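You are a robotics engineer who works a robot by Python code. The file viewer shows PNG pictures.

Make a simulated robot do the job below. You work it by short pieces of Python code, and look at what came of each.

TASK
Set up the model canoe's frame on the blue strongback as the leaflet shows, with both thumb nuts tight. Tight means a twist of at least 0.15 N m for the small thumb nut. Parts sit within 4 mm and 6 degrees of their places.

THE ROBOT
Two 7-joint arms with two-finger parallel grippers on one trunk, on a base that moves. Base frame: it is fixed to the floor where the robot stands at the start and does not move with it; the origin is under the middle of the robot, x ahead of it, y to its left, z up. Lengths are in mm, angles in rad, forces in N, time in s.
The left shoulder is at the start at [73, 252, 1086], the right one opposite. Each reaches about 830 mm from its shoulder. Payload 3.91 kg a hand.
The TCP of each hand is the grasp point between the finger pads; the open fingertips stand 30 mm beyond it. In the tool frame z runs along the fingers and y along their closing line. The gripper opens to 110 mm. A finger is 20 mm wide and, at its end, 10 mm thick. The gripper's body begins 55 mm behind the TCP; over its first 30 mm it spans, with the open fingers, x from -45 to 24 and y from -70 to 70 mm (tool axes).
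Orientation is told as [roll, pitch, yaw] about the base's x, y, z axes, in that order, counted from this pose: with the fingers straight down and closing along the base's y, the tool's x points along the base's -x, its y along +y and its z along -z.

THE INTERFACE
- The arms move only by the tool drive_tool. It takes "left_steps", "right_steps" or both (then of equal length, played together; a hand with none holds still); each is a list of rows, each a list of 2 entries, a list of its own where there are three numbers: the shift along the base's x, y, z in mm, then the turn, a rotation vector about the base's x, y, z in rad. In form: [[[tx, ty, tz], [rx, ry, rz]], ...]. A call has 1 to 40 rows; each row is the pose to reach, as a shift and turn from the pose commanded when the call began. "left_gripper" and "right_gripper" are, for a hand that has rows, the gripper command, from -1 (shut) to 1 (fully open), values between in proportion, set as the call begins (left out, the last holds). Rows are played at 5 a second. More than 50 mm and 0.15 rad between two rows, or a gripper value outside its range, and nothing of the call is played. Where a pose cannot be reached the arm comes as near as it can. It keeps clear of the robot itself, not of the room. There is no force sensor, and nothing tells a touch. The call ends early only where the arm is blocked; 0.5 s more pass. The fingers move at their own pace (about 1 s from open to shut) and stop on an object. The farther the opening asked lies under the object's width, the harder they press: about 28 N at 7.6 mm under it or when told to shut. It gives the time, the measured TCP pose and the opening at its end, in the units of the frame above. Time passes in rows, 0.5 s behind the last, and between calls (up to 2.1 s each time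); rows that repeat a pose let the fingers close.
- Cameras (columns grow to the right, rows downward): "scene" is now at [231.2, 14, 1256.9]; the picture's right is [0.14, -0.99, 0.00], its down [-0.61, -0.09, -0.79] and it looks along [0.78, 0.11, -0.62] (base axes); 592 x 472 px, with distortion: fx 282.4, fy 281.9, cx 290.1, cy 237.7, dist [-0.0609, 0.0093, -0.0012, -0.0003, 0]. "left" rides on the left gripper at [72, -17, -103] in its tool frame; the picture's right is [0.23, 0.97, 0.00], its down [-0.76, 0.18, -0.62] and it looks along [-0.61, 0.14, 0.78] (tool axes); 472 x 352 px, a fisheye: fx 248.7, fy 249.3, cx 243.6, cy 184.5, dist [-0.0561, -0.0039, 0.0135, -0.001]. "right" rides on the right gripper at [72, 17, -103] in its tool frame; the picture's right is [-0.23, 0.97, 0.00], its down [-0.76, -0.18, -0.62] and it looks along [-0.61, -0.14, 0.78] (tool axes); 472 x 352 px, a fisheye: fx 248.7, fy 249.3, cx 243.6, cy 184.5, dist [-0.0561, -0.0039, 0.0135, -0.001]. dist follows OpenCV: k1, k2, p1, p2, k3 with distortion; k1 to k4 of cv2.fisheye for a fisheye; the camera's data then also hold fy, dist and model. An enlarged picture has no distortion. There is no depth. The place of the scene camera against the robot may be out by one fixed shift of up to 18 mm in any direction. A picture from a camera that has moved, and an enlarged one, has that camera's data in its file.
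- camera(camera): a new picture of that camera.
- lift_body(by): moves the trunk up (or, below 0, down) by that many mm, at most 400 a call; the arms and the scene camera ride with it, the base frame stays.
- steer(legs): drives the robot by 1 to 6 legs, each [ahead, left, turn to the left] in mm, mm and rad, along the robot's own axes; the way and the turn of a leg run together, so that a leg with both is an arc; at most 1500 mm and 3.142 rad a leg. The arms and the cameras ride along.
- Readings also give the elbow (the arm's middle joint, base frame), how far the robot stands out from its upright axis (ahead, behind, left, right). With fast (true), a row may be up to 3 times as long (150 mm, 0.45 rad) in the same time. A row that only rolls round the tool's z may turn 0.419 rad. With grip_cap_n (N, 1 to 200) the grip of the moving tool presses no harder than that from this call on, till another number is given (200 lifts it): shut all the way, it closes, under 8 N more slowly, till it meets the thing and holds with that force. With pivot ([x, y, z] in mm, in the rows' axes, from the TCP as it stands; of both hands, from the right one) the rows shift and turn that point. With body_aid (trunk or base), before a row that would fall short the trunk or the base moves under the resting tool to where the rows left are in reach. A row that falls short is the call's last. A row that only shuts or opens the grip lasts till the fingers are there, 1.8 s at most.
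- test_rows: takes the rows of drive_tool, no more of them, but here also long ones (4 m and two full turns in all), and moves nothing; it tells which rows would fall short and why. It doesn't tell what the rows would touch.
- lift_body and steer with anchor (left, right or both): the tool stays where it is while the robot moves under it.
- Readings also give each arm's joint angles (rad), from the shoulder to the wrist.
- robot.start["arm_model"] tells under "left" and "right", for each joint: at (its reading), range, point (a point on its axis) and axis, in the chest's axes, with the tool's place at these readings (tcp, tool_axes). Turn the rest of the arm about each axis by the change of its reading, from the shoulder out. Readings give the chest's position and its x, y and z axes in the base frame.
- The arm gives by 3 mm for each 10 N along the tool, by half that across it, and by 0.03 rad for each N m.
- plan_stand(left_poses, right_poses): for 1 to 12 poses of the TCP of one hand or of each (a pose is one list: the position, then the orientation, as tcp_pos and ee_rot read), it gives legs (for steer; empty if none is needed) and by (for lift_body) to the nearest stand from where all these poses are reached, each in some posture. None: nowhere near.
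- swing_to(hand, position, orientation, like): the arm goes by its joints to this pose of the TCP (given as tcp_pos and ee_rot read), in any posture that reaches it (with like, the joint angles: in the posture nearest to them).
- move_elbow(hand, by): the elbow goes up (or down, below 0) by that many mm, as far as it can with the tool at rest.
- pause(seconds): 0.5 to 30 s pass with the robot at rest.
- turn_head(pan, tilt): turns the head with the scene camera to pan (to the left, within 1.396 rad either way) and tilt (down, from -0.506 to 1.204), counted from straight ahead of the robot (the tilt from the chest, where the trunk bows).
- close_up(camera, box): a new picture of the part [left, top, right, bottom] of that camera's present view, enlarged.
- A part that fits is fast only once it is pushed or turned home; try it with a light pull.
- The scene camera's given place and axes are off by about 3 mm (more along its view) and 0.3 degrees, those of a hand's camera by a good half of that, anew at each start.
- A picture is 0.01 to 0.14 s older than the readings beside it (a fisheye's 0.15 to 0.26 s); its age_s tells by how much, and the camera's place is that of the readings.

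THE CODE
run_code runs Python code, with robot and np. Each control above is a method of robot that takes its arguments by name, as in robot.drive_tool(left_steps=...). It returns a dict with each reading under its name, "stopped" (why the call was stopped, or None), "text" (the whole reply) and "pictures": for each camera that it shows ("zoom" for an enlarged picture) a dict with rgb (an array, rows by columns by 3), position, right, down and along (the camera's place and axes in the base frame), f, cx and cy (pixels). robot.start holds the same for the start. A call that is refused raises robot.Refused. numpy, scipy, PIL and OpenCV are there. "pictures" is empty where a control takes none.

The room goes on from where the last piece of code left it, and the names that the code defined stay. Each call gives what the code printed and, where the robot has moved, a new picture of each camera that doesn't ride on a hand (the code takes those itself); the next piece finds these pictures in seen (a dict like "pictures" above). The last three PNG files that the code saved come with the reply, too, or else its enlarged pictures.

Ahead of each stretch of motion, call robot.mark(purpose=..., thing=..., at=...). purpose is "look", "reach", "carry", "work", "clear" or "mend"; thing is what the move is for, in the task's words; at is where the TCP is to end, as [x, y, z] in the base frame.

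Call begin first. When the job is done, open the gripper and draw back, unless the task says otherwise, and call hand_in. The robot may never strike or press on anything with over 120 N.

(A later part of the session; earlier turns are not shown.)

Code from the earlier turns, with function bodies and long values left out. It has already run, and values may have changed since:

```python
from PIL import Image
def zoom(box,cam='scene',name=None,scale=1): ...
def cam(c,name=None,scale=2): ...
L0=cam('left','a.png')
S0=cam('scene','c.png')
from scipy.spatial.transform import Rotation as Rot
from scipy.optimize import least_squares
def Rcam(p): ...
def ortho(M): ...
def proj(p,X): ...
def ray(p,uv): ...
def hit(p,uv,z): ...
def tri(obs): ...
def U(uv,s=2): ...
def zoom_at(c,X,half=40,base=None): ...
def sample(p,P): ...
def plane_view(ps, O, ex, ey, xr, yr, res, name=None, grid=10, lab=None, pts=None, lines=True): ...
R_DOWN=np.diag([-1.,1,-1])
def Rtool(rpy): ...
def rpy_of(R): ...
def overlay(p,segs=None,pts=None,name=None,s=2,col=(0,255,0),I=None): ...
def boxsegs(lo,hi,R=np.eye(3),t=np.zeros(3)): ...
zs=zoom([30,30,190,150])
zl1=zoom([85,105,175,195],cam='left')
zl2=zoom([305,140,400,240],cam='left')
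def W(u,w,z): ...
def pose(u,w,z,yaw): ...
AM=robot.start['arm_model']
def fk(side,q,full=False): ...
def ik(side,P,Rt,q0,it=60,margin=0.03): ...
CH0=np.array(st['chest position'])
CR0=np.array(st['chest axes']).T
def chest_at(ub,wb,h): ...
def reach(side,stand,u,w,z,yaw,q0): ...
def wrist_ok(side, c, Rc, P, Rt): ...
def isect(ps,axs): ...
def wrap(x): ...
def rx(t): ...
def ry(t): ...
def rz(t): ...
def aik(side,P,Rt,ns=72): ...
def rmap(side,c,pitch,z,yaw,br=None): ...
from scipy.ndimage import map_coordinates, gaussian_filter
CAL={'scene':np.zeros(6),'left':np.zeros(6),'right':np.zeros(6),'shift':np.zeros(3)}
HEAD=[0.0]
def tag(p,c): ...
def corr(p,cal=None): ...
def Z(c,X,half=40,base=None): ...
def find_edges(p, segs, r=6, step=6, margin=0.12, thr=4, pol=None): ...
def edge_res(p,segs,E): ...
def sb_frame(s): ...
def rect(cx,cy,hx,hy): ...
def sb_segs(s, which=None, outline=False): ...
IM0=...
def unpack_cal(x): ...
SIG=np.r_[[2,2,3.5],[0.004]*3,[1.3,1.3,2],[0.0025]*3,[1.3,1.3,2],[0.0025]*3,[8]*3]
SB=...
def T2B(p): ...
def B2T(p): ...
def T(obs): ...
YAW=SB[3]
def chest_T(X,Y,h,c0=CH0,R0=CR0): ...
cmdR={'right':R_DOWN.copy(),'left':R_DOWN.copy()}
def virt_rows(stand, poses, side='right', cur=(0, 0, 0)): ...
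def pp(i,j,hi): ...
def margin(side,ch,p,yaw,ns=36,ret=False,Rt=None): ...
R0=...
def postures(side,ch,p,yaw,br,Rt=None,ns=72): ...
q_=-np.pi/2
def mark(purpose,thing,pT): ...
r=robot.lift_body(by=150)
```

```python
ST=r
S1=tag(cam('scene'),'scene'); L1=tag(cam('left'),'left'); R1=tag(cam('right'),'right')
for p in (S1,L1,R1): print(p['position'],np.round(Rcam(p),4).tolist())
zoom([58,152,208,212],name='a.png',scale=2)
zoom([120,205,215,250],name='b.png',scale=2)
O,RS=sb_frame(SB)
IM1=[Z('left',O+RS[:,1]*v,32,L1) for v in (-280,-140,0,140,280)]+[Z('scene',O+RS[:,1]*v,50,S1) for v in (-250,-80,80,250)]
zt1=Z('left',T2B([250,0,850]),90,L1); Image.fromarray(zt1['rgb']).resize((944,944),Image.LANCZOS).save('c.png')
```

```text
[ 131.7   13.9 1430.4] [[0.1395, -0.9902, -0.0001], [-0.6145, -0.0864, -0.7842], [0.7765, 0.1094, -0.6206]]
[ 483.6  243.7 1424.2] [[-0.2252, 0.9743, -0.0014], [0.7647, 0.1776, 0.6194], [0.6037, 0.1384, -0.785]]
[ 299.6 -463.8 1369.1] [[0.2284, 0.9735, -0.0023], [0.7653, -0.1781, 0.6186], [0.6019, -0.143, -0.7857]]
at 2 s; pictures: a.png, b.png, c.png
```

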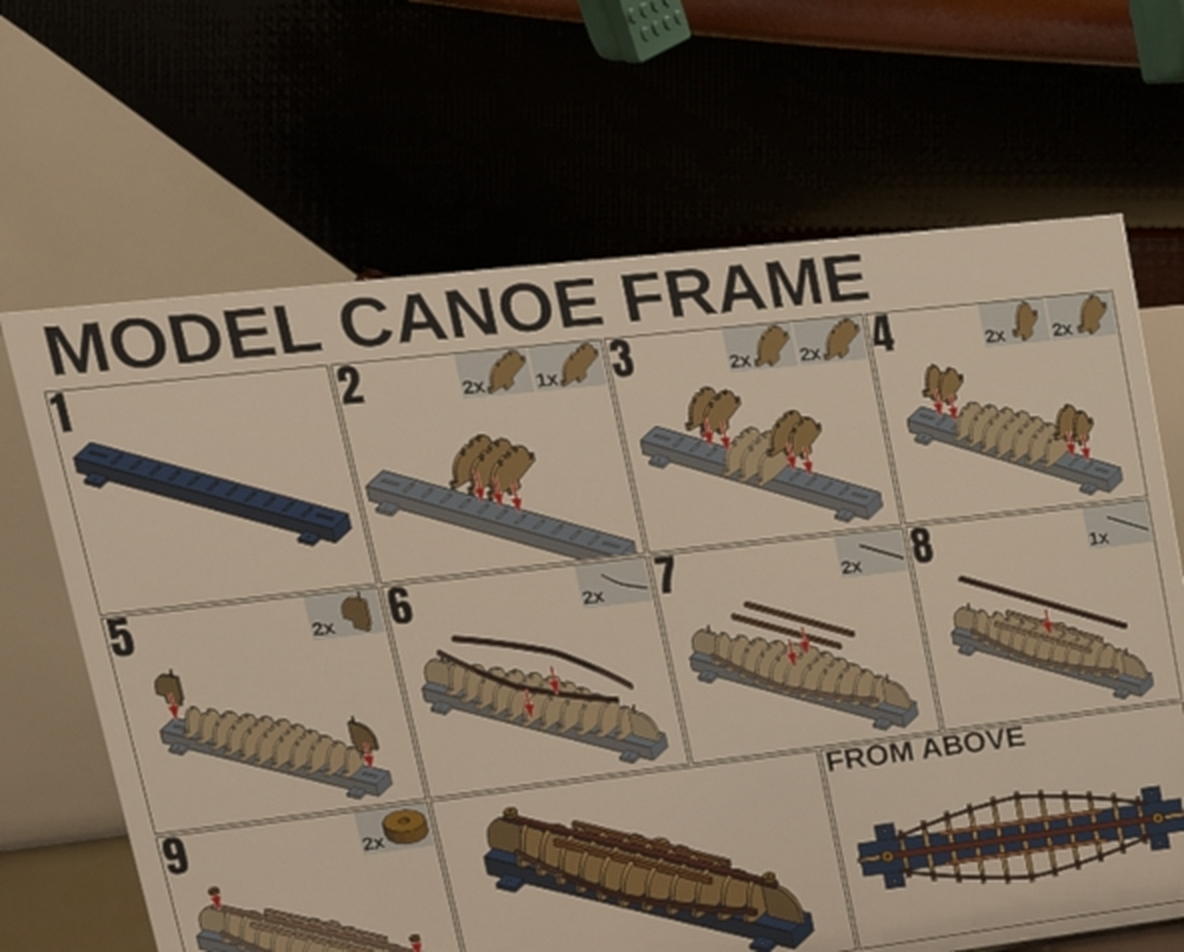

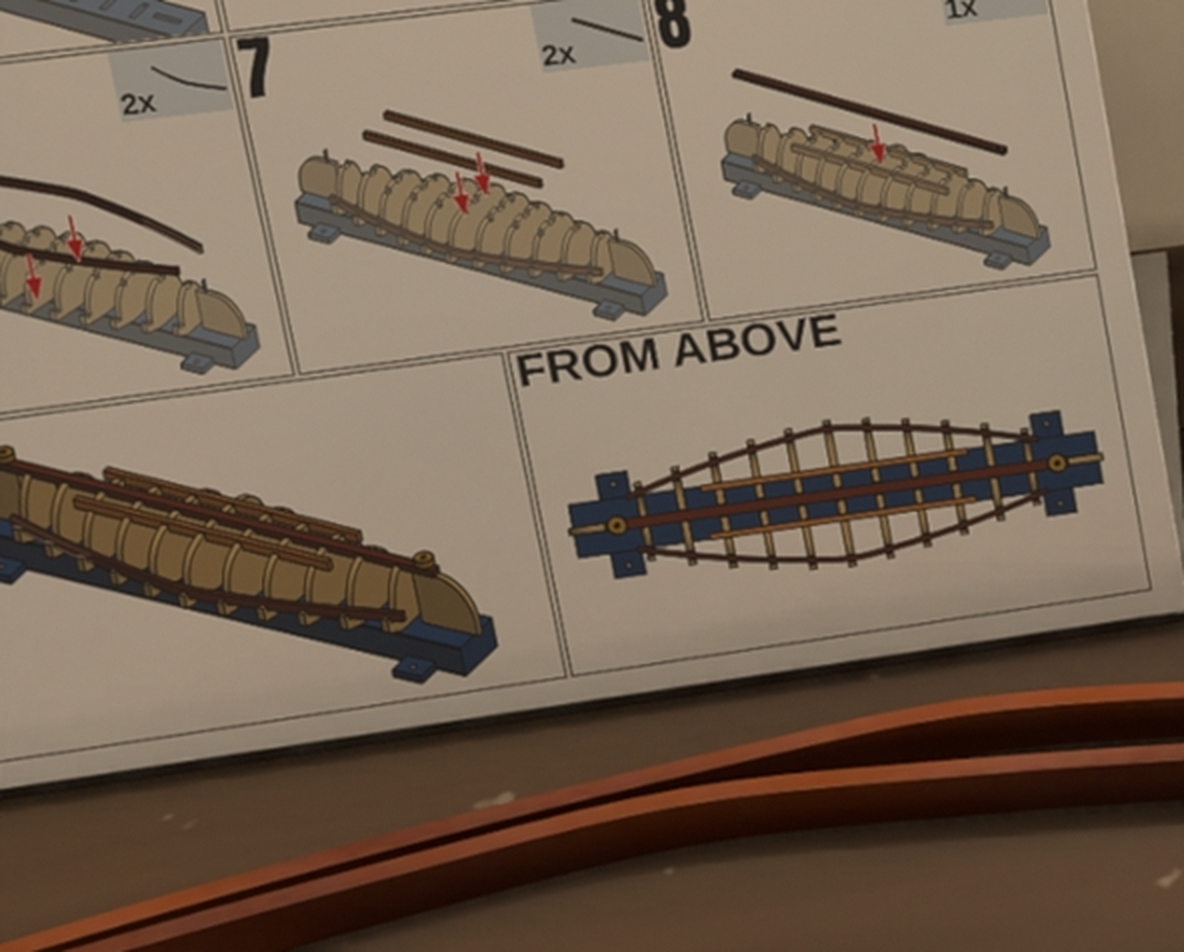

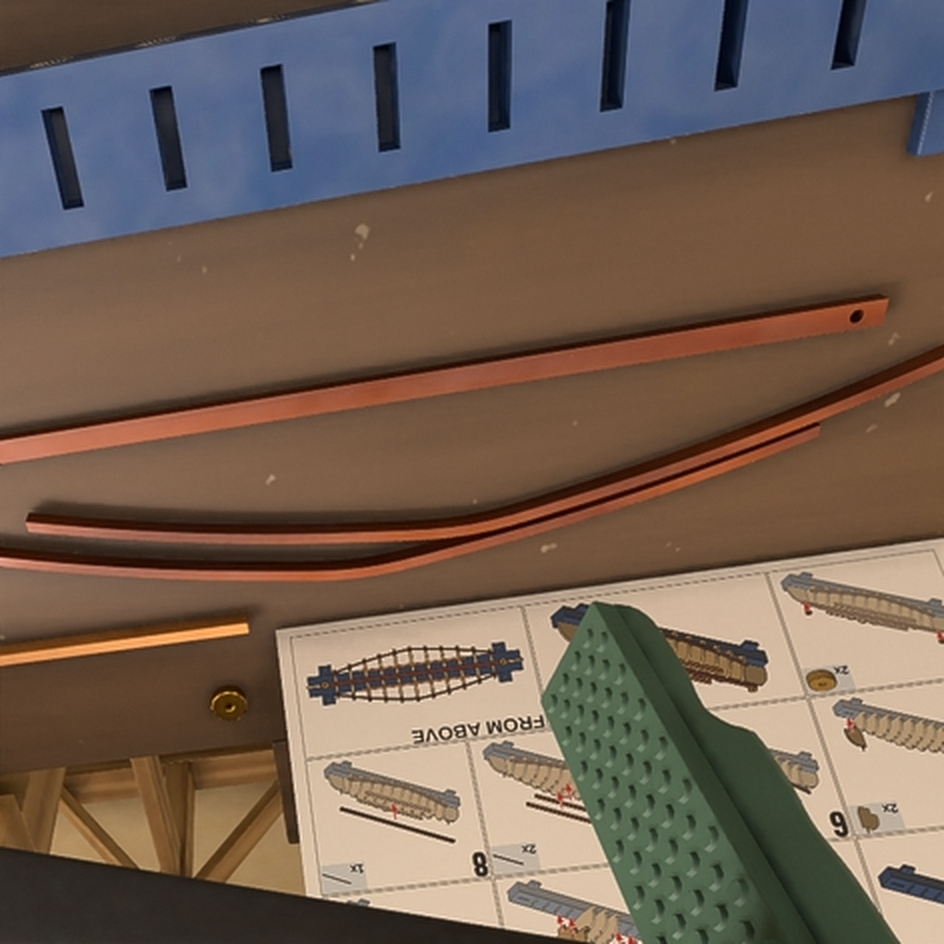

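```python
mark('look','strongback and rack',B2T([371,-480,1264]))
r=robot.turn_head(pan=-0.6,tilt=1.0); print(r['text'])
S2=tag(r['pictures']['scene'],'scene'); print(S2['position'],Rcam(S2))
plane_view([corr(S2)],[0,0,840],[0,-1,0],[1,0,0],(-400,400),(-150,450),1,'a.png',grid=50)
```

```text
t: 3.9
left_tcp_pos: [554.5, 261.3, 1322.0]
left_ee_rot: [-0.001, 0.001, -0.001]
left_opening: 109.9
left_joint angles: [2.183, 0.457, -1.492, 0.925, -1.41, 2.009, -2.623]
left_elbow: [299.6, 373.4, 1377.3]
right_tcp_pos: [368.9, -480.2, 1265.0]
right_ee_rot: [0.0, 0.002, 0.0]
right_opening: 109.8
right_joint angles: [0.058, 2.115, 0.295, 1.689, 2.124, -1.632, 0.255]
right_elbow: [70.1, -532.5, 1422.4]
trunk travel left (down, up): [-500.0, 14.0]
robot x, y, heading: [-1.1, 0.7, -0.002]
stands out: [605.0, 280.0, 440.0, 606.0]
chest position: [-3.6, 0.5, 1249.6]
chest axes: [[0.9823, 0.0, -0.1871], [0.0, 1.0, 0.0], [0.1871, 0.0, 0.9823]]
head pan, tilt: [-0.6, 0.998]
Traceback (most recent call last):
  File "code28", line 4, in <module>
    S2=tag(r['pictures']['scene'],'scene'); print(S2['position'],Rcam(S2))
           ~~~~~~~~~~~~~^^^^^^^^^
KeyError: 'scene'
at 4 s; pictures: scene
```

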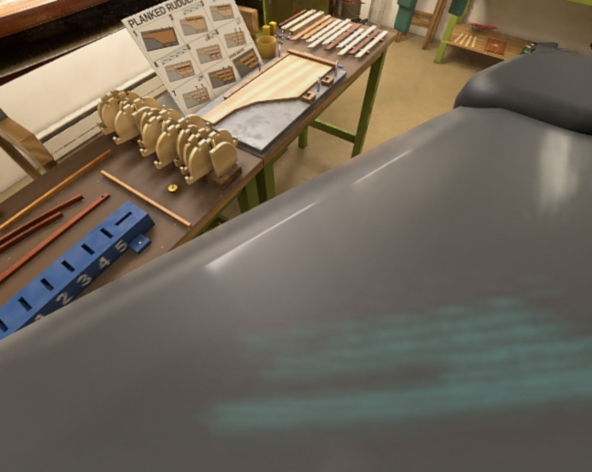

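```python
ST=r
S2=tag(cam('scene'),'scene'); S2c=corr(S2); print(S2['position'],Rcam(S2))
d=ray(S2c,[[5,338],[100,285],[200,236],[300,186],[400,136],[450,111]]); print(d, np.degrees(np.arctan2(-d[:,2],d[:,0])))
print(hit(S2c,[[5,338],[100,285],[200,236],[300,186],[400,136],[450,111]],884))
CH1=np.array(r['chest position']); CR1=np.array(r['chest axes']).T
print('cam in chest frame', CR0.T@(S0['position']-CH0), CR1.T@(S1['position']-CH1), CR1.T@(S2['position']-CH1))
print(CR0.T@S0['along'],CR1.T@S1['along'],CR1.T@S2['along'])
```

```text
[  96.5  -44.9 1400.8] [[-0.56 -0.83  0.  ]
 [-0.69  0.47 -0.54]
 [ 0.45 -0.31 -0.84]]
[[ 0.52  0.51 -0.69]
 [ 0.59  0.29 -0.76]
 [ 0.61 -0.04 -0.8 ]
 [ 0.55 -0.41 -0.73]
 [ 0.42 -0.71 -0.57]
 [ 0.36 -0.81 -0.47]] [52.7  52.23 52.71 52.97 53.14 53.18]
[[ 482.1   326.26  884.  ]
 [ 488.74  143.23  884.  ]
 [ 481.93  -73.58  884.  ]
 [ 478.33 -336.55  884.  ]
 [ 475.97 -684.11  884.  ]
 [ 475.33 -912.23  884.  ]]
cam in chest frame [ 68.06  13.9  227.34] [ 99.08  13.4  202.91] [ 70.04 -45.4  167.25]
[ 0.98  0.11 -0.14] [ 0.88  0.11 -0.46] [ 0.6  -0.31 -0.74]
at 4 s; pictures: none, as the robot has not moved
```

```python
cmdP={'right':np.array([370.1,-480.6,1265.2]),'left':np.array([554.1,260.2,1321.7])}
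best=[]
for Xb in (-380,-360,-345,-330,-315):
  for Yb in range(-150,-59,15):
    for h in (0.25,0.3,0.35,0.4,0.45,0.5,0.6):
        ch=chest_T(Xb,Yb,h,CH1,CR1)
        rk=[min(margin('right',ch,[-85+36*i,-554,z],-np.pi/2) for z in ((955,1040) if i==1 else (955,))) for i in (1,12)]
        sl=[min(margin('right',ch,[0,50*j,z],0) for z in ((1090,) if j>0 else (968,1020))) for j in (-3,3)]
        best.append((round(min(rk+sl),3),Xb,Yb,h,np.array(rk),np.array(sl)))
best.sort(key=lambda t:-t[0])
for b in best[:10]: print(b)
def pp(i,j,hi):
    X=-85+36*i; Y=50*j; q=-np.pi/2
    return [([X,-554,1030],q),([X,-554,955],q),([X,-554,990],q),([max(X*0.8+10,100),-360,hi],q),([70,min(Y,-200),hi],0),([0,Y,hi],0),([0,Y,968],0),([0,Y,1030],0)]
stand=best[0][1:4]
for t in [(4,0,1030),(1,1,1090),(9,-1,1030),(11,-2,1030),(12,-3,1030),(6,2,1090),(2,3,1090)]:
    print(t,robot.test_rows(right_steps=virt_rows(stand,pp(*t)))['text'])
```

```text
(np.float64(0.11), -315, -90, 0.3, array([0.11, 0.17]), array([0.11, 0.25]))
(np.float64(0.102), -345, -105, 0.4, array([0.12, 0.1 ]), array([0.14, 0.34]))
(np.float64(0.099), -330, -90, 0.35, array([0.13, 0.1 ]), array([0.11, 0.31]))
(np.float64(0.096), -360, -120, 0.45, array([0.1, 0.1]), array([0.17, 0.36]))
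(np.float64(0.096), -345, -105, 0.45, array([0.11, 0.21]), array([0.1, 0.4]))
(np.float64(0.094), -380, -120, 0.6, array([0.13, 0.14]), array([0.09, 0.54]))
(np.float64(0.094), -360, -120, 0.5, array([0.09, 0.2 ]), array([0.13, 0.42]))
(np.float64(0.094), -360, -105, 0.5, array([0.13, 0.13]), array([0.09, 0.47]))
(np.float64(0.093), -330, -105, 0.35, array([0.09, 0.17]), array([0.14, 0.27]))
(np.float64(0.091), -380, -135, 0.6, array([0.09, 0.21]), array([0.13, 0.51]))
(4, 0, 1030) every row is in reach
(1, 1, 1090) every row is in reach
(9, -1, 1030) right hand would fall short: row 6, 7, 8 (row 6: joint 1, 2 at its end (1 is at the shoulder); short by 60.0 mm and 0.0 rad; another posture of the arm reaches the last pose; with body_aid the robot looks for a place from which the rows are in reach)
(11, -2, 1030) right hand would fall short: row 6, 7, 8 (row 6: joint 1, 2 at its end (1 is at the shoulder); short by 12.0 mm and 0.0 rad; another posture of the arm reaches the last pose; with body_aid the robot looks for a place from which the rows are in reach)
(12, -3, 1030) every row is in reach
(6, 2, 1090) every row is in reach
(2, 3, 1090) every row is in reach
at 4 s; pictures: scene
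```

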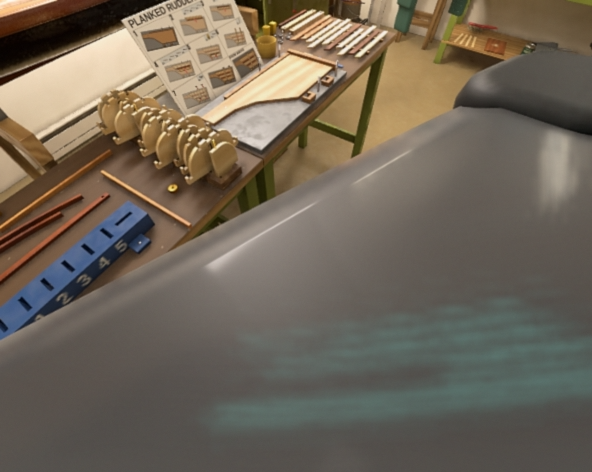

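```python
def base_T(st):
    x,y,h=st['robot x, y, heading']; p=B2T([x,y,0]); return np.array([p[0],p[1],h-YAW])
def leg_to(stand,st):
    b=base_T(st); d=rz(-b[2])[:2,:2]@(np.array(stand[:2])-b[:2]); th=stand[2]-b[2]
    k=1 if abs(th)<1e-6 else (th/2)/np.sin(th/2)
    v=k*rz(-th/2)[:2,:2]@d; return [float(v[0]),float(v[1]),float(th)]
mark('reach','mould 0',[59,-554,955])
r=robot.turn_head(pan=-0.25,tilt=0.72)
leg=leg_to((-345,-105,0.43),ST); print(leg)
r=robot.steer(legs=[leg]); print(r['text']); ST=r; print(base_T(r))
```

```text
[263.339073583606, -2.0183038333349406, 0.8205397047799948]
t: 8.0
left_tcp_pos: [422.7, 684.1, 1321.9]
left_ee_rot: [-0.002, 0.003, 0.822]
left_opening: 109.9
left_joint angles: [2.183, 0.457, -1.492, 0.925, -1.41, 2.009, -2.623]
left_elbow: [167.6, 572.5, 1380.6]
right_tcp_pos: [840.7, 45.7, 1266.6]
right_ee_rot: [0.001, 0.003, 0.823]
right_opening: 109.8
right_joint angles: [0.058, 2.115, 0.295, 1.689, 2.124, -1.634, 0.255]
right_elbow: [671.8, -211.5, 1423.0]
trunk travel left (down, up): [-499.0, 15.0]
robot x, y, heading: [235.6, 99.4, 0.822]
stands out: [606.0, 280.0, 440.0, 606.0]
chest position: [232.8, 97.8, 1250.6]
chest axes: [[0.6685, 0.7196, -0.1876], [-0.7326, 0.6806, 0.0], [0.1276, 0.1374, 0.9823]]
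head pan, tilt: [-0.248, 0.719]
[-344.55 -106.42    0.43]
at 8 s; pictures: scene
```

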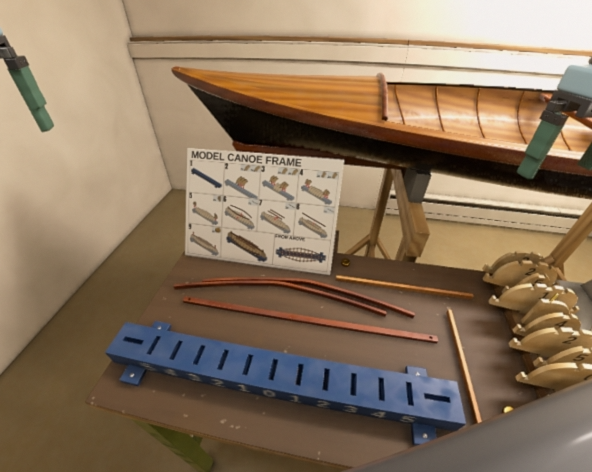

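```python
HEAD[0]=ST['robot x, y, heading'][2]
S3=tag(cam('scene'),'scene'); L3=tag(cam('left','a.png'),'left'); R3=tag(cam('right','b.png'),'right')
for p in (S3,L3,R3): print(p['position'],np.round(Rcam(p),4).tolist())
print(proj(L3,T2B([[0,y,884] for y in (-300,0,300)])),proj(R3,T2B([[0,y,884] for y in (-300,0,300)])))
IM3=[Z('scene',T2B([0,v,884]),50,S3) for v in (-270,-130,20,170,280)]
overlay(corr(IM3[2]),sb_segs(SB,outline=True),name='c.png')
```

```text
[ 339.6  177.1 1425.6] [[0.5432, -0.8396, 0.0001], [-0.5533, -0.3581, -0.7521], [0.6315, 0.4085, -0.6591]]
[ 387.   621.1 1427. ] [[-0.8679, 0.4967, -0.0025], [0.3876, 0.6803, 0.6221], [0.3107, 0.5389, -0.783]]
[ 777.4    3.7 1369.6] [[-0.5591, 0.8291, -0.0019], [0.6491, 0.4391, 0.6211], [0.5158, 0.3461, -0.7837]]
[[ 49.44 -66.23]
 [127.63 -38.34]
 [234.99  18.66]] [[309.85 -18.63]
 [425.85  40.08]
 [483.58  89.18]]
at 8 s; pictures: a.png, b.png, c.png
```

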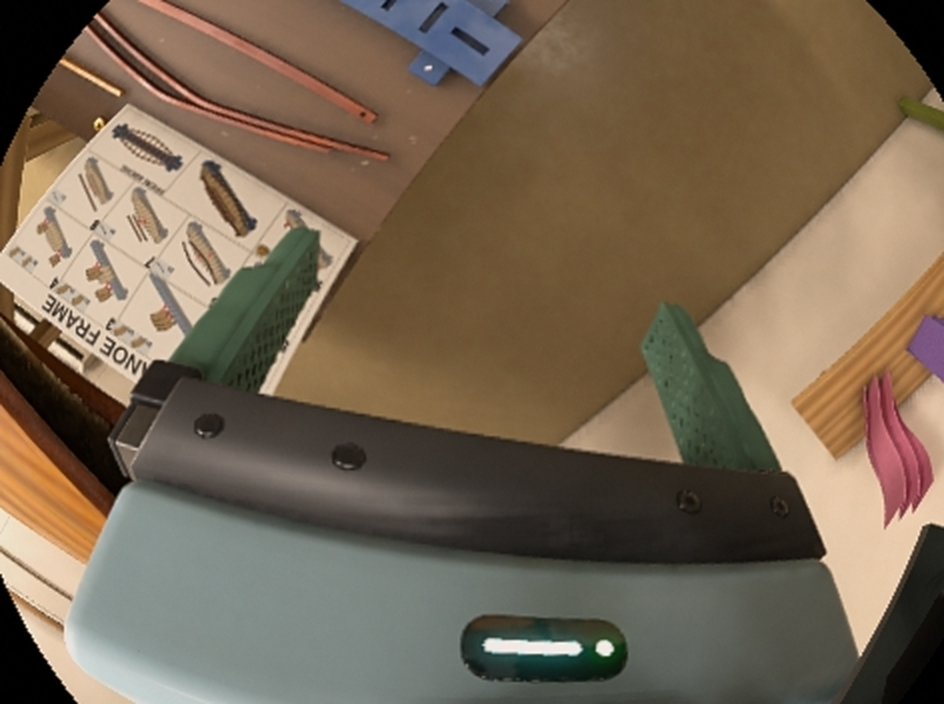

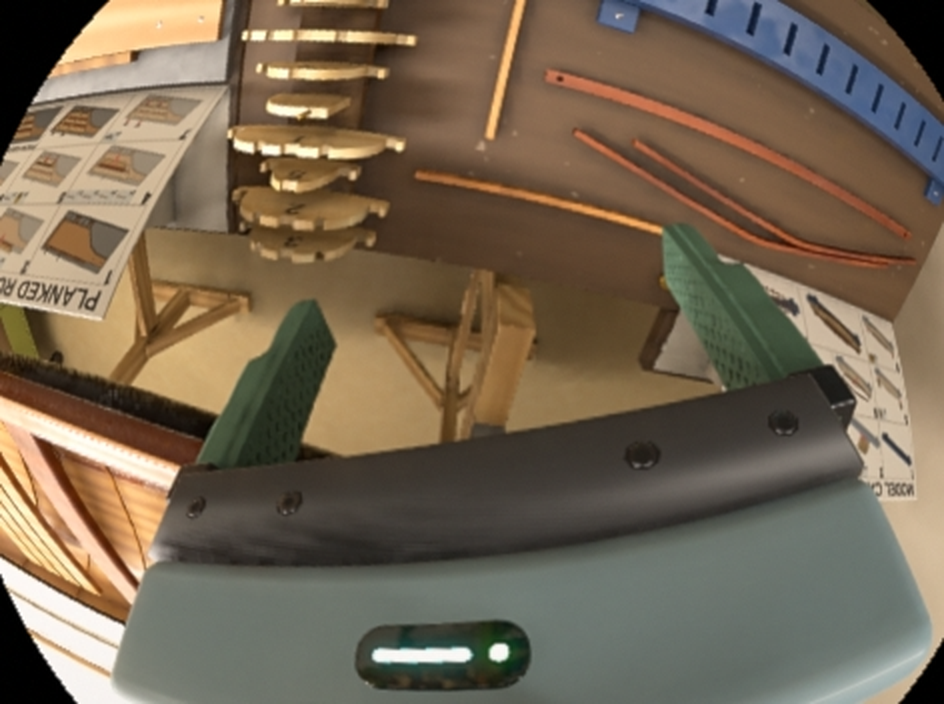

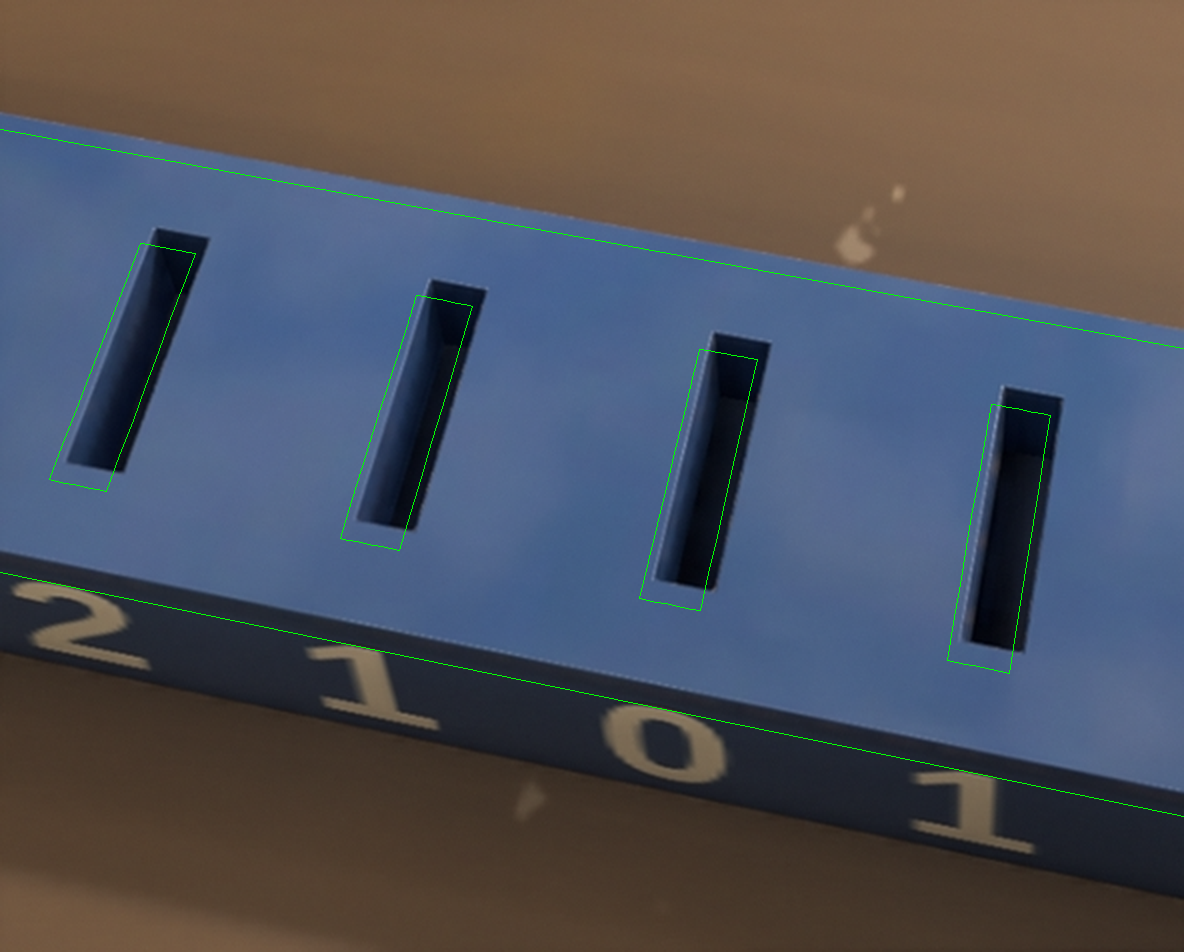

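```python
IM3+=[Z('left',T2B([0,v,884]),32,L3) for v in (280,)]+[Z('right',T2B([0,v,884]),32,R3) for v in (-150,-50,80)]
for p in IM3[5:]: print(p['cam'],p['f'])
zr_a=tag(zoom([95,140,190,240],cam='right',name='a.png',scale=2),'right')
zr_b=tag(zoom([315,105,405,195],cam='right',name='b.png',scale=2),'right')
SHIFT_ROT=[True]
def corr(p,cal=None):
    cal=cal or CAL; c=cal[p['cam']]; R=Rot.from_rotvec(c[3:]).as_matrix()@p['R0']
    pos=p['pos0']+p['R0'].T@c[:3]
    if p['cam']=='scene': pos=pos+(rz(p['heading'])@cal['shift'] if SHIFT_ROT[0] else cal['shift'])
    q=dict(p); q['position']=pos; q['right'],q['down'],q['along']=R; return q
def pose_fit(ps,segs,rs=(20,8,4,3),prior=(5,0.01),cal=None):
    # frees the pose of the camera that took ps; returns shift (base) and turn, and the edges
    x=np.zeros(6)
    def cm(p,x):
        q=corr(p,cal); q['position']=q['position']+x[:3]; q['right'],q['down'],q['along']=Rcam(q)@Rot.from_rotvec(x[3:]).as_matrix().T; return q
    for p in ps:
        if 'g' not in p: p['g']=gaussian_filter(p['rgb'].astype(np.float32),(0.8,0.8,0))
    for r in rs:
        Es=[find_edges(cm(p,x),segs,r=r) for p in ps]
        f=lambda x: np.concatenate([x[:3]/prior[0],x[3:]/prior[1]]+[edge_res(cm(p,x),segs,E)/0.7 for p,E in zip(ps,Es)])
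        s=least_squares(f,x,loss='soft_l1',x_scale=[1,1,1,.002,.002,.002]); x=s.x
    return x,Es,np.median(np.abs(s.fun))*0.7
GROUPS=[IM0[:7],IM0[7:],IM1[:5],IM1[5:],IM3[:5],IM3[5:6],IM3[6:]]
EDG=[]
for g in GROUPS:
    x,Es,e=pose_fit(g,sb_segs(SB,outline=True),rs=(14,8,4,3)); EDG.append(Es); print(g[0]['cam'],x[:3],np.degrees(x[3:]),round(e,2),sum(map(len,Es)))
overlay(corr(IM3[7]),sb_segs(SB,outline=True),name='c.png')
```

```text
left 1060.0
right 664.2
right 309.6
right 290.4
left [0.85 0.27 0.14] [-0.04  0.12  0.  ] 0.26 1295
scene [-0.03 -0.14 -0.16] [ 0.01 -0.01  0.01] 0.12 696
left [ 0.25 -0.64 -3.56] [0.01 0.34 0.17] 0.13 867
scene [ 0.15  0.28 -0.49] [-0.01 -0.04 -0.03] 0.13 724
scene [-4.23  0.16 -0.3 ] [ 0.01 -0.06 -0.03] 0.16 1108
left [-2.38  0.99 -2.91] [-0.46 -0.15  0.04] 0.21 153
right [ 0.51 -2.    0.39] [ 0.26 -0.16  0.01] 0.14 920
at 8 s; pictures: a.png, b.png, c.png
```

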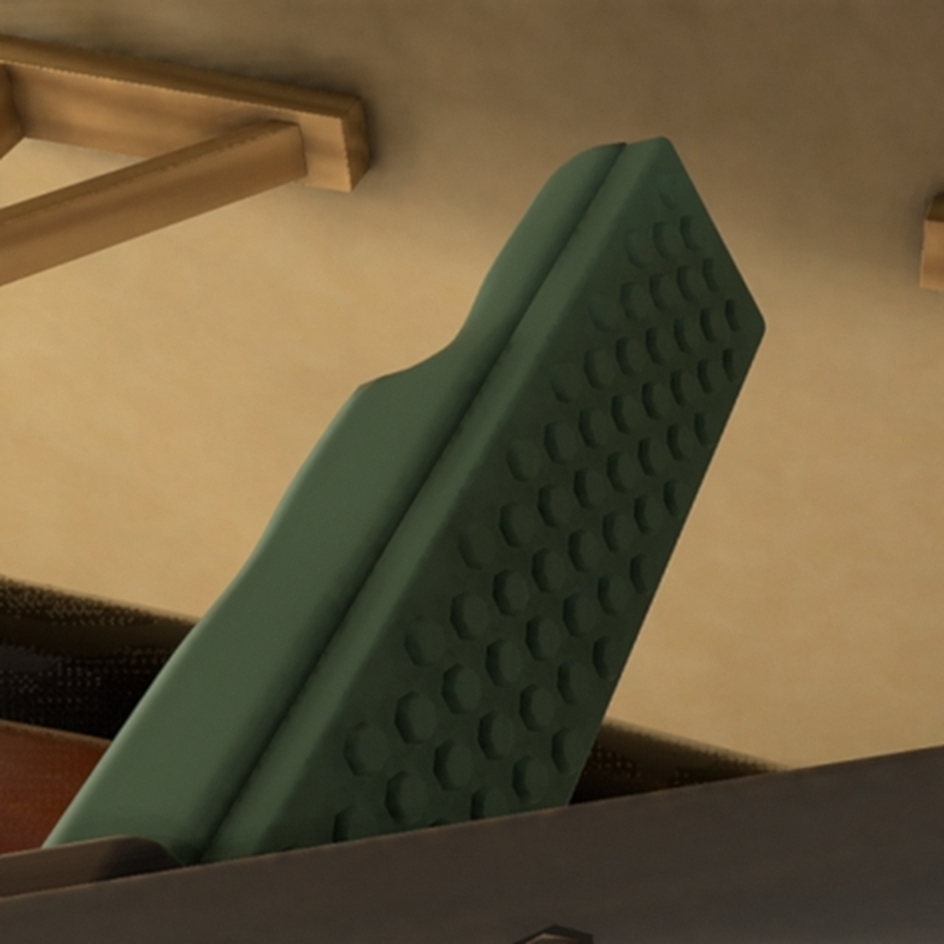

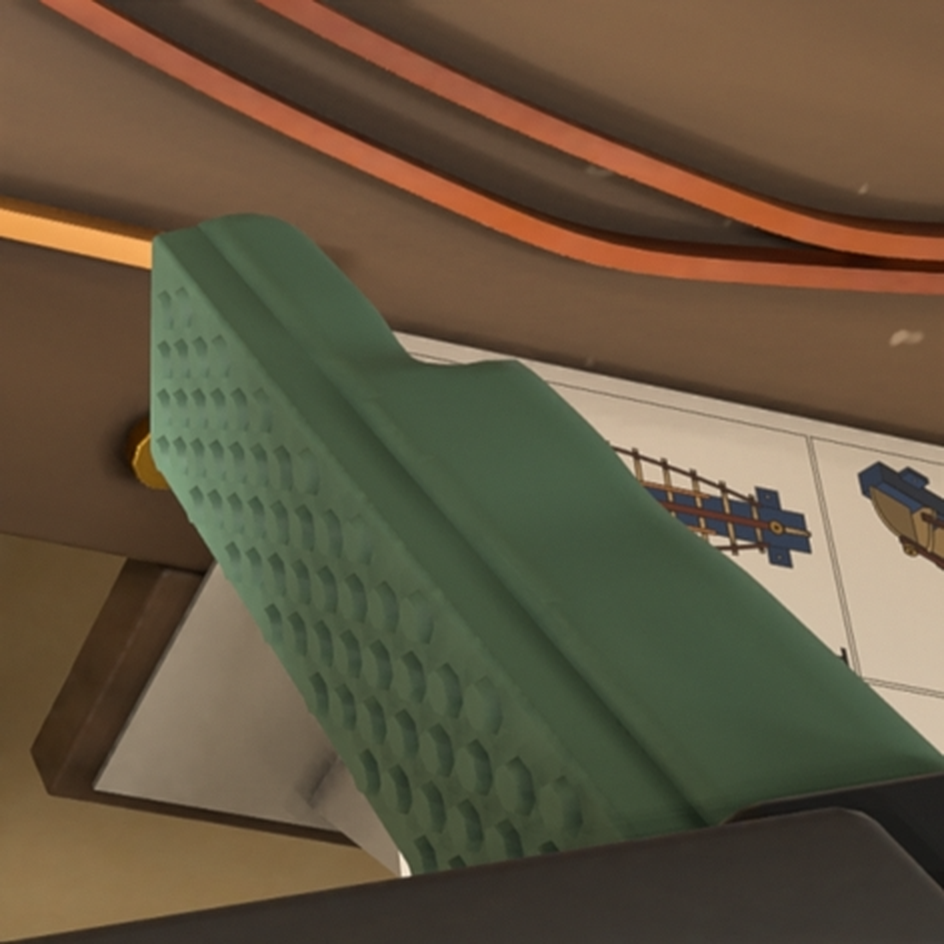

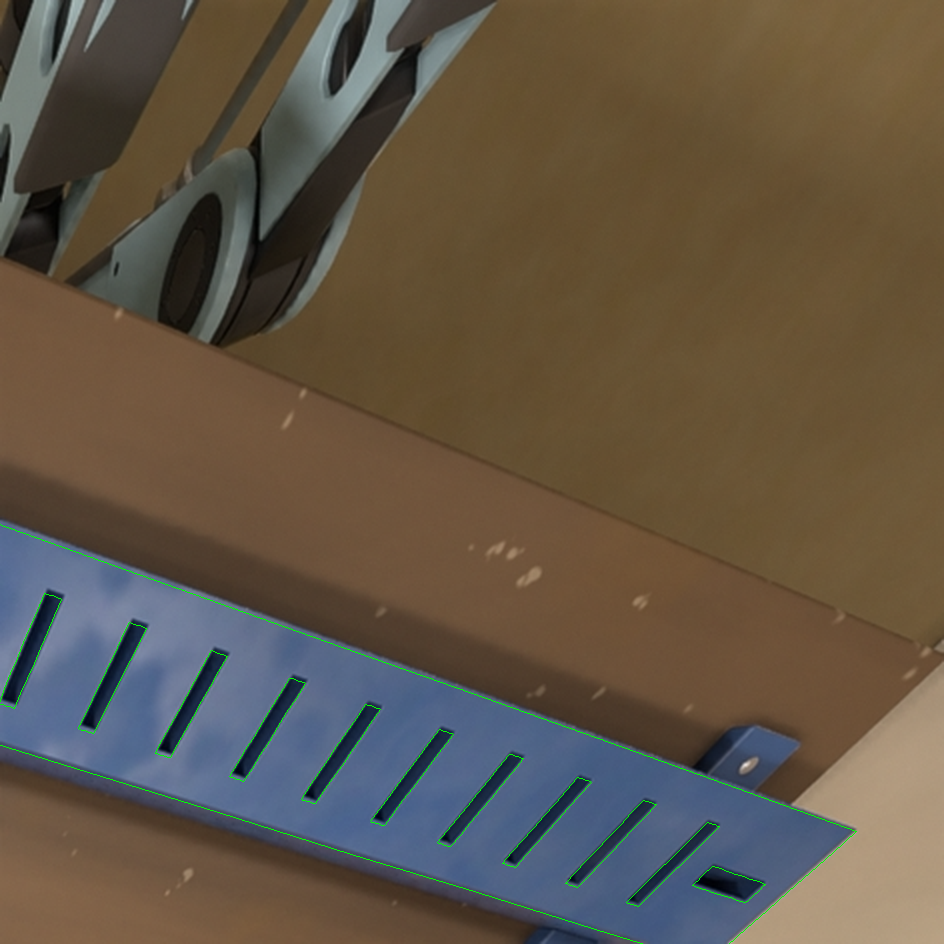

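```python
r=robot.camera(camera='right'); print(r.keys()); print(r['text']); p=r['pictures']['right']; print(p['position'],np.round(Rcam(p),4).tolist(),p['age_s'])
g=[Z('right',T2B([0,v,884]),32,R3) for v in (-150,)]
print(np.abs(g[0]['rgb'].astype(float)-IM3[6]['rgb']).mean())
for gg in (g,IM3[6:7]):
    x,Es,e=pose_fit(gg,sb_segs(SB,outline=True),rs=(8,4,3)); print(x[:3],np.degrees(x[3:]),e)
for s,P_,st in (('left',L0,robot.start),('right',R0,robot.start),('left',L3,ST),('right',R3,ST)):
    P,R=fk(s,st[s+'_joint angles']); c=np.array(st['chest position']); Rc=np.array(st['chest axes']).T
    Pw=c+Rc@P; Rw=Rc@R
    print(s,'fk',Pw,'read',st[s+'_tcp_pos'],'cam in tool (fk)',Rw.T@(P_['position']-Pw),'(read)',Rtool(st[s+'_ee_rot']).T@(P_['position']-np.array(st[s+'_tcp_pos'])))
    print(np.round(Rcam(P_)@Rw,4).tolist()); print(np.round(Rcam(P_)@Rtool(st[s+'_ee_rot']),4).tolist())
```

```text
dict_keys(['stopped', 'text', 'taken', 'pictures'])
taken
[ 777.4    3.7 1369.6] [[-0.5591, 0.8291, -0.0019], [0.6491, 0.4391, 0.6211], [0.5158, 0.3461, -0.7837]] 0.211
5.31319424494877
[ 0.82 -1.2   0.56] [ 0.17 -0.14  0.04] 0.09950028417762272
[ 0.8  -1.21  0.57] [ 0.17 -0.14  0.04] 0.10297576848087885
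left fk [ 553.91  261.03 1173.01] read [554.3, 259.7, 1172.9] cam in tool (fk) [  72.4   -18.41 -103.03] (read) [  72.94  -17.26 -102.99]
[[0.2274, 0.9738, 0.0016], [-0.7614, 0.1787, -0.6232], [-0.6071, 0.1404, 0.7821]]
[[0.226, 0.9742, -0.0009], [-0.7608, 0.1758, -0.6246], [-0.6083, 0.1417, 0.7809]]
Traceback (most recent call last):
  File "code34", line 10, in <module>
    print(s,'fk',Pw,'read',st[s+'_tcp_pos'],'cam in tool (fk)',Rw.T@(P_['position']-Pw),'(read)',Rtool(st[s+'_ee_rot']).T@(P_['position']-np.array(st[s+'_tcp_pos'])))
                                                                     ~~^^^^^^^^^^^^
IndexError: only integers, slices (`:`), ellipsis (`...`), numpy.newaxis (`None`) and integer or boolean arrays are valid indices
at 8 s; pictures: 117_zoom.png
```

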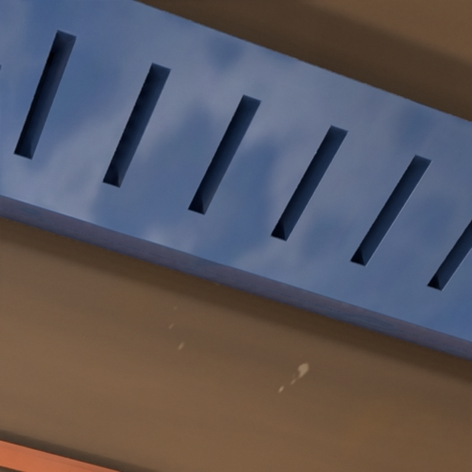

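```python
# nominal mounts (tool frame): rows right, down, along
MOUNT_R={'left':ortho(np.array([[0.2278,0.9737,0],[-0.7613,0.178,-0.6235],[-0.6071,0.142,0.7818]])),'right':ortho(np.array([[-0.2278,0.9737,0],[-0.7613,-0.178,-0.6235],[-0.6071,-0.142,0.7818]]))}
MOUNT_P={'left':np.array([72.5,-17,-103.3]),'right':np.array([72.5,17,-103.3])}
def tool_of(p):
    s=p['cam']; Rt=p['R0'].T@MOUNT_R[s]; return p['pos0']-Rt@MOUNT_P[s],Rt
for p in (L0,L1,L3,R1,R3):
    P,Rt=tool_of(p); print(p['cam'],P,np.round(rpy_of(Rt),4))
tR,RR=tool_of(R3); tL,RL=tool_of(L0)
FING=[(zs,tL+RL@[10,55,30],U((467,776))),(zs,tL+RL@[-10,55,30],U((531,746))),(zs,tL+RL@[10,-55,30],U((1032,799))),
      (zl1,tL+RL@[10,-55,30],U((801,248))),(zl1,tL+RL@[-10,-55,30],U((803,468))),(zl2,tL+RL@[10,55,30],U((221,162))),(zl2,tL+RL@[-10,55,30],U((125,343))),
      (zr_a,tR+RR@[10,-55,30],U((667,136))),(zr_a,tR+RR@[-10,-55,30],U((767,326))),(zr_b,tR+RR@[10,55,30],U((153,237))),(zr_b,tR+RR@[-10,55,30],U((151,457)))]
def moved(q,x):
    q=dict(q); q['position']=q['position']+x[:3]; q['right'],q['down'],q['along']=Rcam(q)@Rot.from_rotvec(x[3:]).as_matrix().T; return q
def bundle(groups,edges,sp=(0.3,0.0005),fix=True,loose=()):
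    n=len(groups)
    def res(x):
        cal=unpack_cal(x[:21]); s=x[21:32]; d=x[32:].reshape(n,6); sg=sb_segs(s,outline=True); out=[x[:21]/SIG,[(s[4]-50)/(0.02 if fix else 1)]]
        for i,(g,Es) in enumerate(zip(groups,edges)):
            k=10 if i in loose else 1
            out.append(d[i]/np.r_[[sp[0]*k]*3,[sp[1]*k]*3])
            for p,E in zip(g,Es): out.append(np.tanh(edge_res(moved(corr(p,cal),d[i]),sg,E)/1.5)*0.7)
        for p,X,uv in FING:
            q=corr(p,cal); dd=(X-q['position'])@q['along']; out.append((proj(q,X)[0]-uv)*dd/q['f']/1.0)
        return np.concatenate(out)
    x0=np.r_[CAL['scene'],CAL['left'],CAL['right'],CAL['shift'],SB,np.zeros(6*n)]
    # start each pose at its own fit so that the edges lock
    for i,(g,Es) in enumerate(zip(groups,edges)):
        f=lambda x: np.concatenate([x[:3]/5,x[3:]/0.01]+[edge_res(moved(corr(p),x),sb_segs(SB,outline=True),E)/0.7 for p,E in zip(g,Es)])
        x0[32+6*i:38+6*i]=least_squares(f,np.zeros(6),loss='soft_l1',x_scale=[1,1,1,.002,.002,.002]).x
    def res_lin(x):
        cal=unpack_cal(x[:21]); s=x[21:32]; d=x[32:].reshape(n,6); sg=sb_segs(s,outline=True); out=[x[:21]/SIG,[(s[4]-50)/(0.02 if fix else 1)]]
        for i,(g,Es) in enumerate(zip(groups,edges)):
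            k=10 if i in loose else 1
            out.append(d[i]/np.r_[[sp[0]*k]*3,[sp[1]*k]*3])
            for p,E in zip(g,Es): out.append(edge_res(moved(corr(p,cal),d[i]),sg,E)/2.0)
        for p,X,uv in FING:
            q=corr(p,cal); dd=(X-q['position'])@q['along']; out.append((proj(q,X)[0]-uv)*dd/q['f']/1.0)
        return np.concatenate(out)
    edges=[[E[np.abs(edge_res(moved(corr(p),x0[32+6*i:38+6*i]),sb_segs(SB,outline=True),E))<1.0] for p,E in zip(g,Es)] for i,(g,Es) in enumerate(zip(groups,edges))]
    sol=least_squares(res_lin,x0,x_scale=np.r_[SIG,1,1,1,0.003,np.ones(7),np.tile([1,1,1,.002,.002,.002],n)])
    x=sol.x; cal=unpack_cal(x[:21]); print('cost',sol.cost)
    for k in cal: print(' ',k,cal[k][:3],np.degrees(cal[k][3:]))
    print(' ',np.round(x[21:32],4).tolist())
    for g,d in zip(groups,x[32:].reshape(n,6)): print('  ',g[0]['cam'],d[:3],np.degrees(d[3:]))
    print(' fingers',sol.fun[-2*len(FING):])
    return x
for rot in (True,False):
    SHIFT_ROT[0]=rot; xb=bundle(GROUPS,EDG,loose=(2,))
```

```text
left [ 554.02  259.42 1172.7 ] [-0. -0.  0.]
left [ 555.65  260.24 1320.51] [-0.  0. -0.]
left [ 424.09  685.46 1323.56] [-0.    0.    0.82]
right [ 371.41 -480.93 1265.34] [-0.    0.01 -0.  ]
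right [ 839.01   44.97 1266.08] [-0.    0.    0.82]
cost 70.30843334410709
  scene [ 1.79  2.52 -5.17] [-0.07  0.16 -0.15]
  left [ 0.1   0.05 -1.68] [-0.24  0.21 -0.13]
  right [-1.08  0.2   0.21] [ 0.07 -0.03 -0.17]
  shift [  3.12   0.02 -10.15] []
  [513.7225, 329.3505, 883.5513, 0.3861, 50.0117, 41.0502, 10.0181, 297.982, 44.9543, 35.8212, 339.8731]
   left [0.15 0.64 0.26] [ 0.03 -0.02 -0.01]
   scene [-0.2  -0.22  0.16] [-0.01  0.    0.01]
   left [-0.76 -0.19 -3.36] [0.07 0.17 0.16]
   scene [ 0.17  0.1  -0.09] [-0.   -0.01  0.  ]
   scene [-0.22  0.07 -0.17] [0.   0.02 0.  ]
   left [ 0.01 -0.45 -0.17] [-0.04 -0.   -0.  ]
   right [ 0.09 -0.15  0.05] [ 0.   -0.   -0.01]
 fingers [-0.13 -0.43  1.9  -0.81 -0.55 -0.26 -0.43  0.12 -0.67  0.64 -1.27 -0.4  -1.53  0.15  0.62 -0.17  1.    0.41 -0.21 -0.44 -0.11  0.11]
cost 66.1603586202065
  scene [0.44 0.19 1.41] [-0.1   0.18 -0.14]
  left [ 0.05  0.04 -1.84] [-0.28  0.19 -0.11]
  right [-1.12  0.23  0.11] [ 0.05 -0.05 -0.15]
  shift [-3.54 -2.81 -7.87] []
  [513.3624, 329.0656, 883.6291, 0.3865, 50.0115, 41.0551, 10.0181, 297.9804, 44.9553, 35.8256, 339.8719]
   left [0.17 0.51 0.26] [ 0.02 -0.02 -0.  ]
   scene [-0.24 -0.12  0.07] [-0.    0.01  0.01]
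   left [-0.77 -0.32 -3.38] [0.06 0.15 0.16]
   scene [ 0.12  0.16 -0.17] [-0. -0.  0.]
   scene [0.01 0.03 0.02] [ 0. -0. -0.]
   left [-0.11 -0.41 -0.19] [-0.03  0.01 -0.  ]
   right [ 0.07 -0.16  0.04] [ 0.    0.   -0.01]
 fingers [-0.15 -0.36  1.88 -0.73 -0.74 -0.18 -0.35  0.26 -0.6   0.76 -1.33 -0.25 -1.59  0.28  0.66 -0.14  1.03  0.44 -0.24 -0.36 -0.15  0.18]
at 8 s; pictures: none, as the robot has not moved
```

```python
SHIFT_ROT[0]=False; CAL.update(unpack_cal(xb[:21].copy())); SB=xb[21:32].copy(); YAW=SB[3]
O,RS=sb_frame(SB); eX,eY=RS[:,0],RS[:,1]
def RT(yaw,rxv=0,ryv=0): return rz(YAW)@rx(rxv)@ry(ryv)@rz(yaw)@R_DOWN     # tool orientation, angles about the T axes
def ang_T(R):
    M=rz(-YAW)@R@R_DOWN.T; e=Rot.from_matrix(M).as_euler('XYZ'); return np.array([e[2],e[0],e[1]])
def look(side):
    p=tag(cam(side),side); P,R=tool_of(p); return p,P,R
def sync(side):
    p,P,R=look(side); cmdP[side]=P.copy(); cmdR[side]=R.copy(); return p
def where(side):
    p,P,R=look(side); print(side,'at',B2T(P),np.round(ang_T(R),4).tolist(),'cmd',B2T(cmdP[side]),np.round(ang_T(cmdR[side]),4).tolist()); return p
def plan(side,wps,v=42,w=0.13,blend=40,acc=2.0,dec=2.5,hold=0,start=None):
    # wps: rows [X,Y,z,yaw,(rx,ry)] in the T frame; returns a list of 6-vectors, one a row
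    s0=np.r_[B2T(cmdP[side]),ang_T(cmdR[side])] if start is None else np.array(start,float)
    Wp=[np.r_[np.array(q,float),np.zeros(6-len(q))] for q in wps]
    s0[3]+=2*np.pi*np.round((YW.get(side,s0[3])-s0[3])/(2*np.pi))
    Wp=[s0]+Wp; bl=blend if isinstance(blend,(list,tuple)) else [blend]*len(wps)
    def dist(A,B): return max(np.linalg.norm(B[:3]-A[:3]),np.linalg.norm(B[3:]-A[3:])*v/w)
    pts=[Wp[0]]
    for i in range(1,len(Wp)-1):
        A,B,C=Wp[i-1:i+2]; d1,d2=dist(A,B),dist(B,C)
        k1=min(bl[i-1]/max(d1,1e-6),0.5 if i>1 else 0.9); k2=min(bl[i-1]/max(d2,1e-6),0.5 if i<len(Wp)-2 else 0.9)
        P0=B+(A-B)*k1; P2=B+(C-B)*k2
        pts+=[(1-t)**2*P0+2*t*(1-t)*B+t*t*P2 for t in np.linspace(0,1,15)]
    pts.append(Wp[-1]); pts=np.array(pts)
    S=np.r_[0,np.cumsum([dist(A,B)+1e-9 for A,B in zip(pts[:-1],pts[1:])])]; L=S[-1]
    for n in range(1,200):
        t=np.arange(n)+0.5; sp=np.minimum(1,np.minimum(t/acc if acc else 1,(n-t)/dec if dec else 1))
        if sp.sum()*v>=L-1e-9: break
    s=np.cumsum(sp)/sp.sum()*L
    out=[np.array([np.interp(x,S,pts[:,k]) for k in range(6)]) for x in s]
    return out+[out[-1]]*hold
YW={}
def to_rows(side,path):
    return [[[float(x) for x in T2B(q[:3])-cmdP[side]],[float(x) for x in Rot.from_matrix(RT(*q[3:])@cmdR[side].T).as_rotvec()]] for q in path]
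def test(side,path):
    out=robot.test_rows(**{side+'_steps':to_rows(side,path[:40] if len(path)<=40 else path[1::2]+[path[-1]])})['text']; return out
def g_of(mm): return float(np.clip(mm/55-1,-1,1))
def brief(r,side):
    print('t',r['t'],'stopped',r['stopped'],'| tcp',B2T(r[side+'_tcp_pos']),'open',r[side+'_opening'],'| q',np.array(r[side+'_joint angles']),'elbow',B2T(r[side+'_elbow']).round(0),'chest z',r['chest position'][2])
def run(side,path,opening=None,check=True,quiet=False,**kw):
    global ST
    if check:
        t=test(side,path)
        if 'every row' not in t: print('NOT RUN:',t); raise RuntimeError('reach')
    for k in range(0,len(path),40):
        part=path[k:k+40]; args={side+'_steps':to_rows(side,part)}; args.update(kw)
        if opening is not None and k==0: args[side+'_gripper']=g_of(opening)
        r=robot.drive_tool(**args); ST=r
        cmdP[side]=T2B(part[-1][:3]); cmdR[side]=RT(*part[-1][3:]); YW[side]=part[-1][3]
        if r['stopped']: print(r['text']); raise RuntimeError('stopped')
    if not quiet: brief(r,side)
    return r
sync('right'); sync('left'); where('right'); where('left')
zq=[Z('right',T2B([x,-554,930]),45,R3) for x in (130,230,330)]
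plane_view([corr(p) for p in zq],T2B([0,0,959]),-eY,eX,(440,670),(20,380),0.33,'a.png',grid=10,lab=20,lines=False)
path=plan('right',[[90,-540,1120,-1.1],[60,-554,1015,-np.pi/2]],blend=80,hold=1); print(len(path),test('right',path))
```

```text
right at [ 194.55 -385.89 1266.08] [0.4366, -0.0024, 0.0026] cmd [ 194.55 -385.89 1266.08] [0.4366, -0.0024, 0.0026]
left at [  51.64  363.75 1323.56] [0.4347, -0.0031, -0.0001] cmd [  51.64  363.75 1323.56] [0.4347, -0.0031, -0.0001]
19 every row is in reach
at 8 s; pictures: scene, a.png
```

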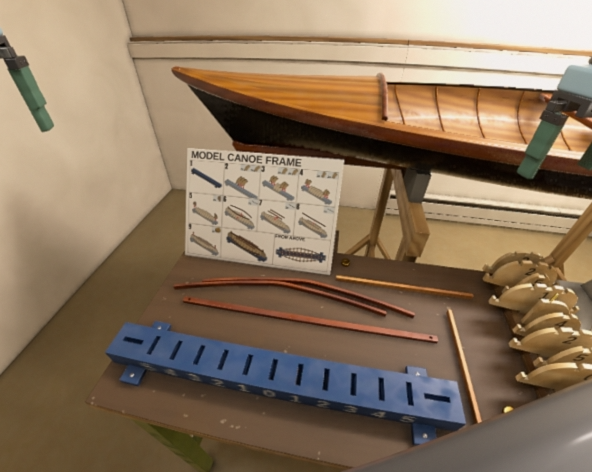

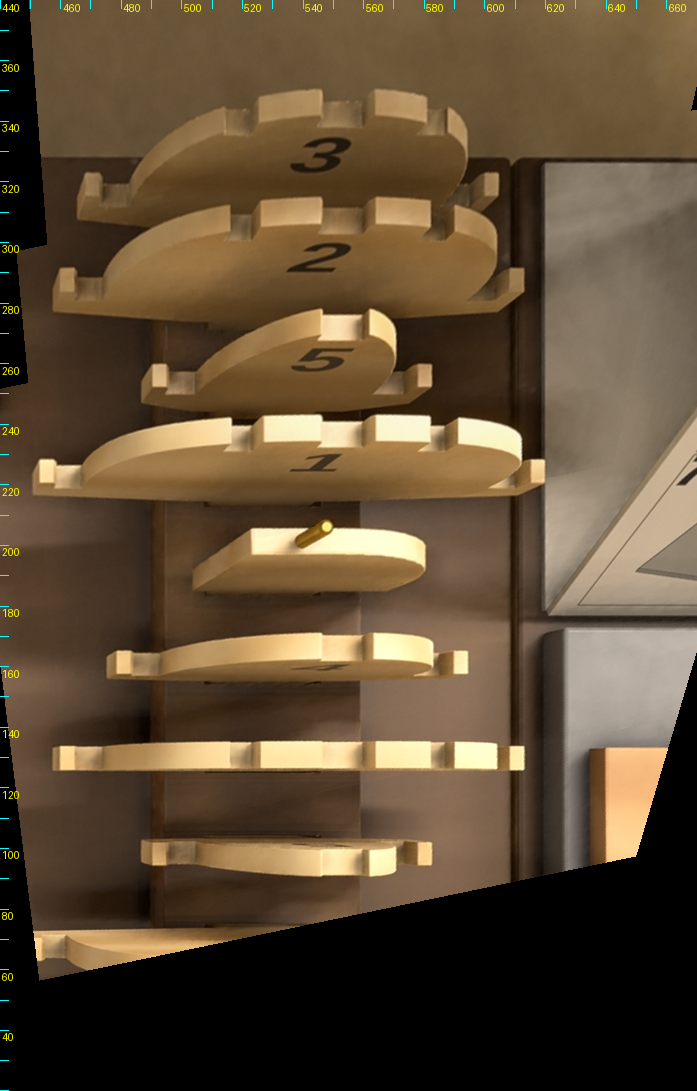

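```python
RX=lambda i:-85.5+36*i; RY=-554.0; Q=-np.pi/2
mark('reach','mould 0',[RX(4),RY,945])
path=plan('right',[[90,-540,1120,-1.1],[RX(4),RY,1005,Q]],blend=80,hold=1)
run('right',path,opening=22)
pR=where('right'); Image.fromarray(pR['rgb']).resize((944,704),Image.LANCZOS).save('a.png')
h1=Z('right',T2B([RX(4),RY,955]),60,pR); Image.fromarray(h1['rgb']).resize((944,944),Image.LANCZOS).save('b.png')
```

```text
t 11.9 stopped None | tcp [  58.23 -553.97 1005.7 ] open 22.1 | q [ 0.74  2.17 -1.21  2.13  1.78 -0.85  2.  ] elbow [-167. -623. 1391.] chest z 1250.6
right at [  57.67 -554.66 1005.18] [-1.5699, -0.0012, -0.0006] cmd [  58.5 -554.  1005. ] [-1.5708, -0.0, 0.0]
at 12 s; pictures: scene, a.png, b.png
```

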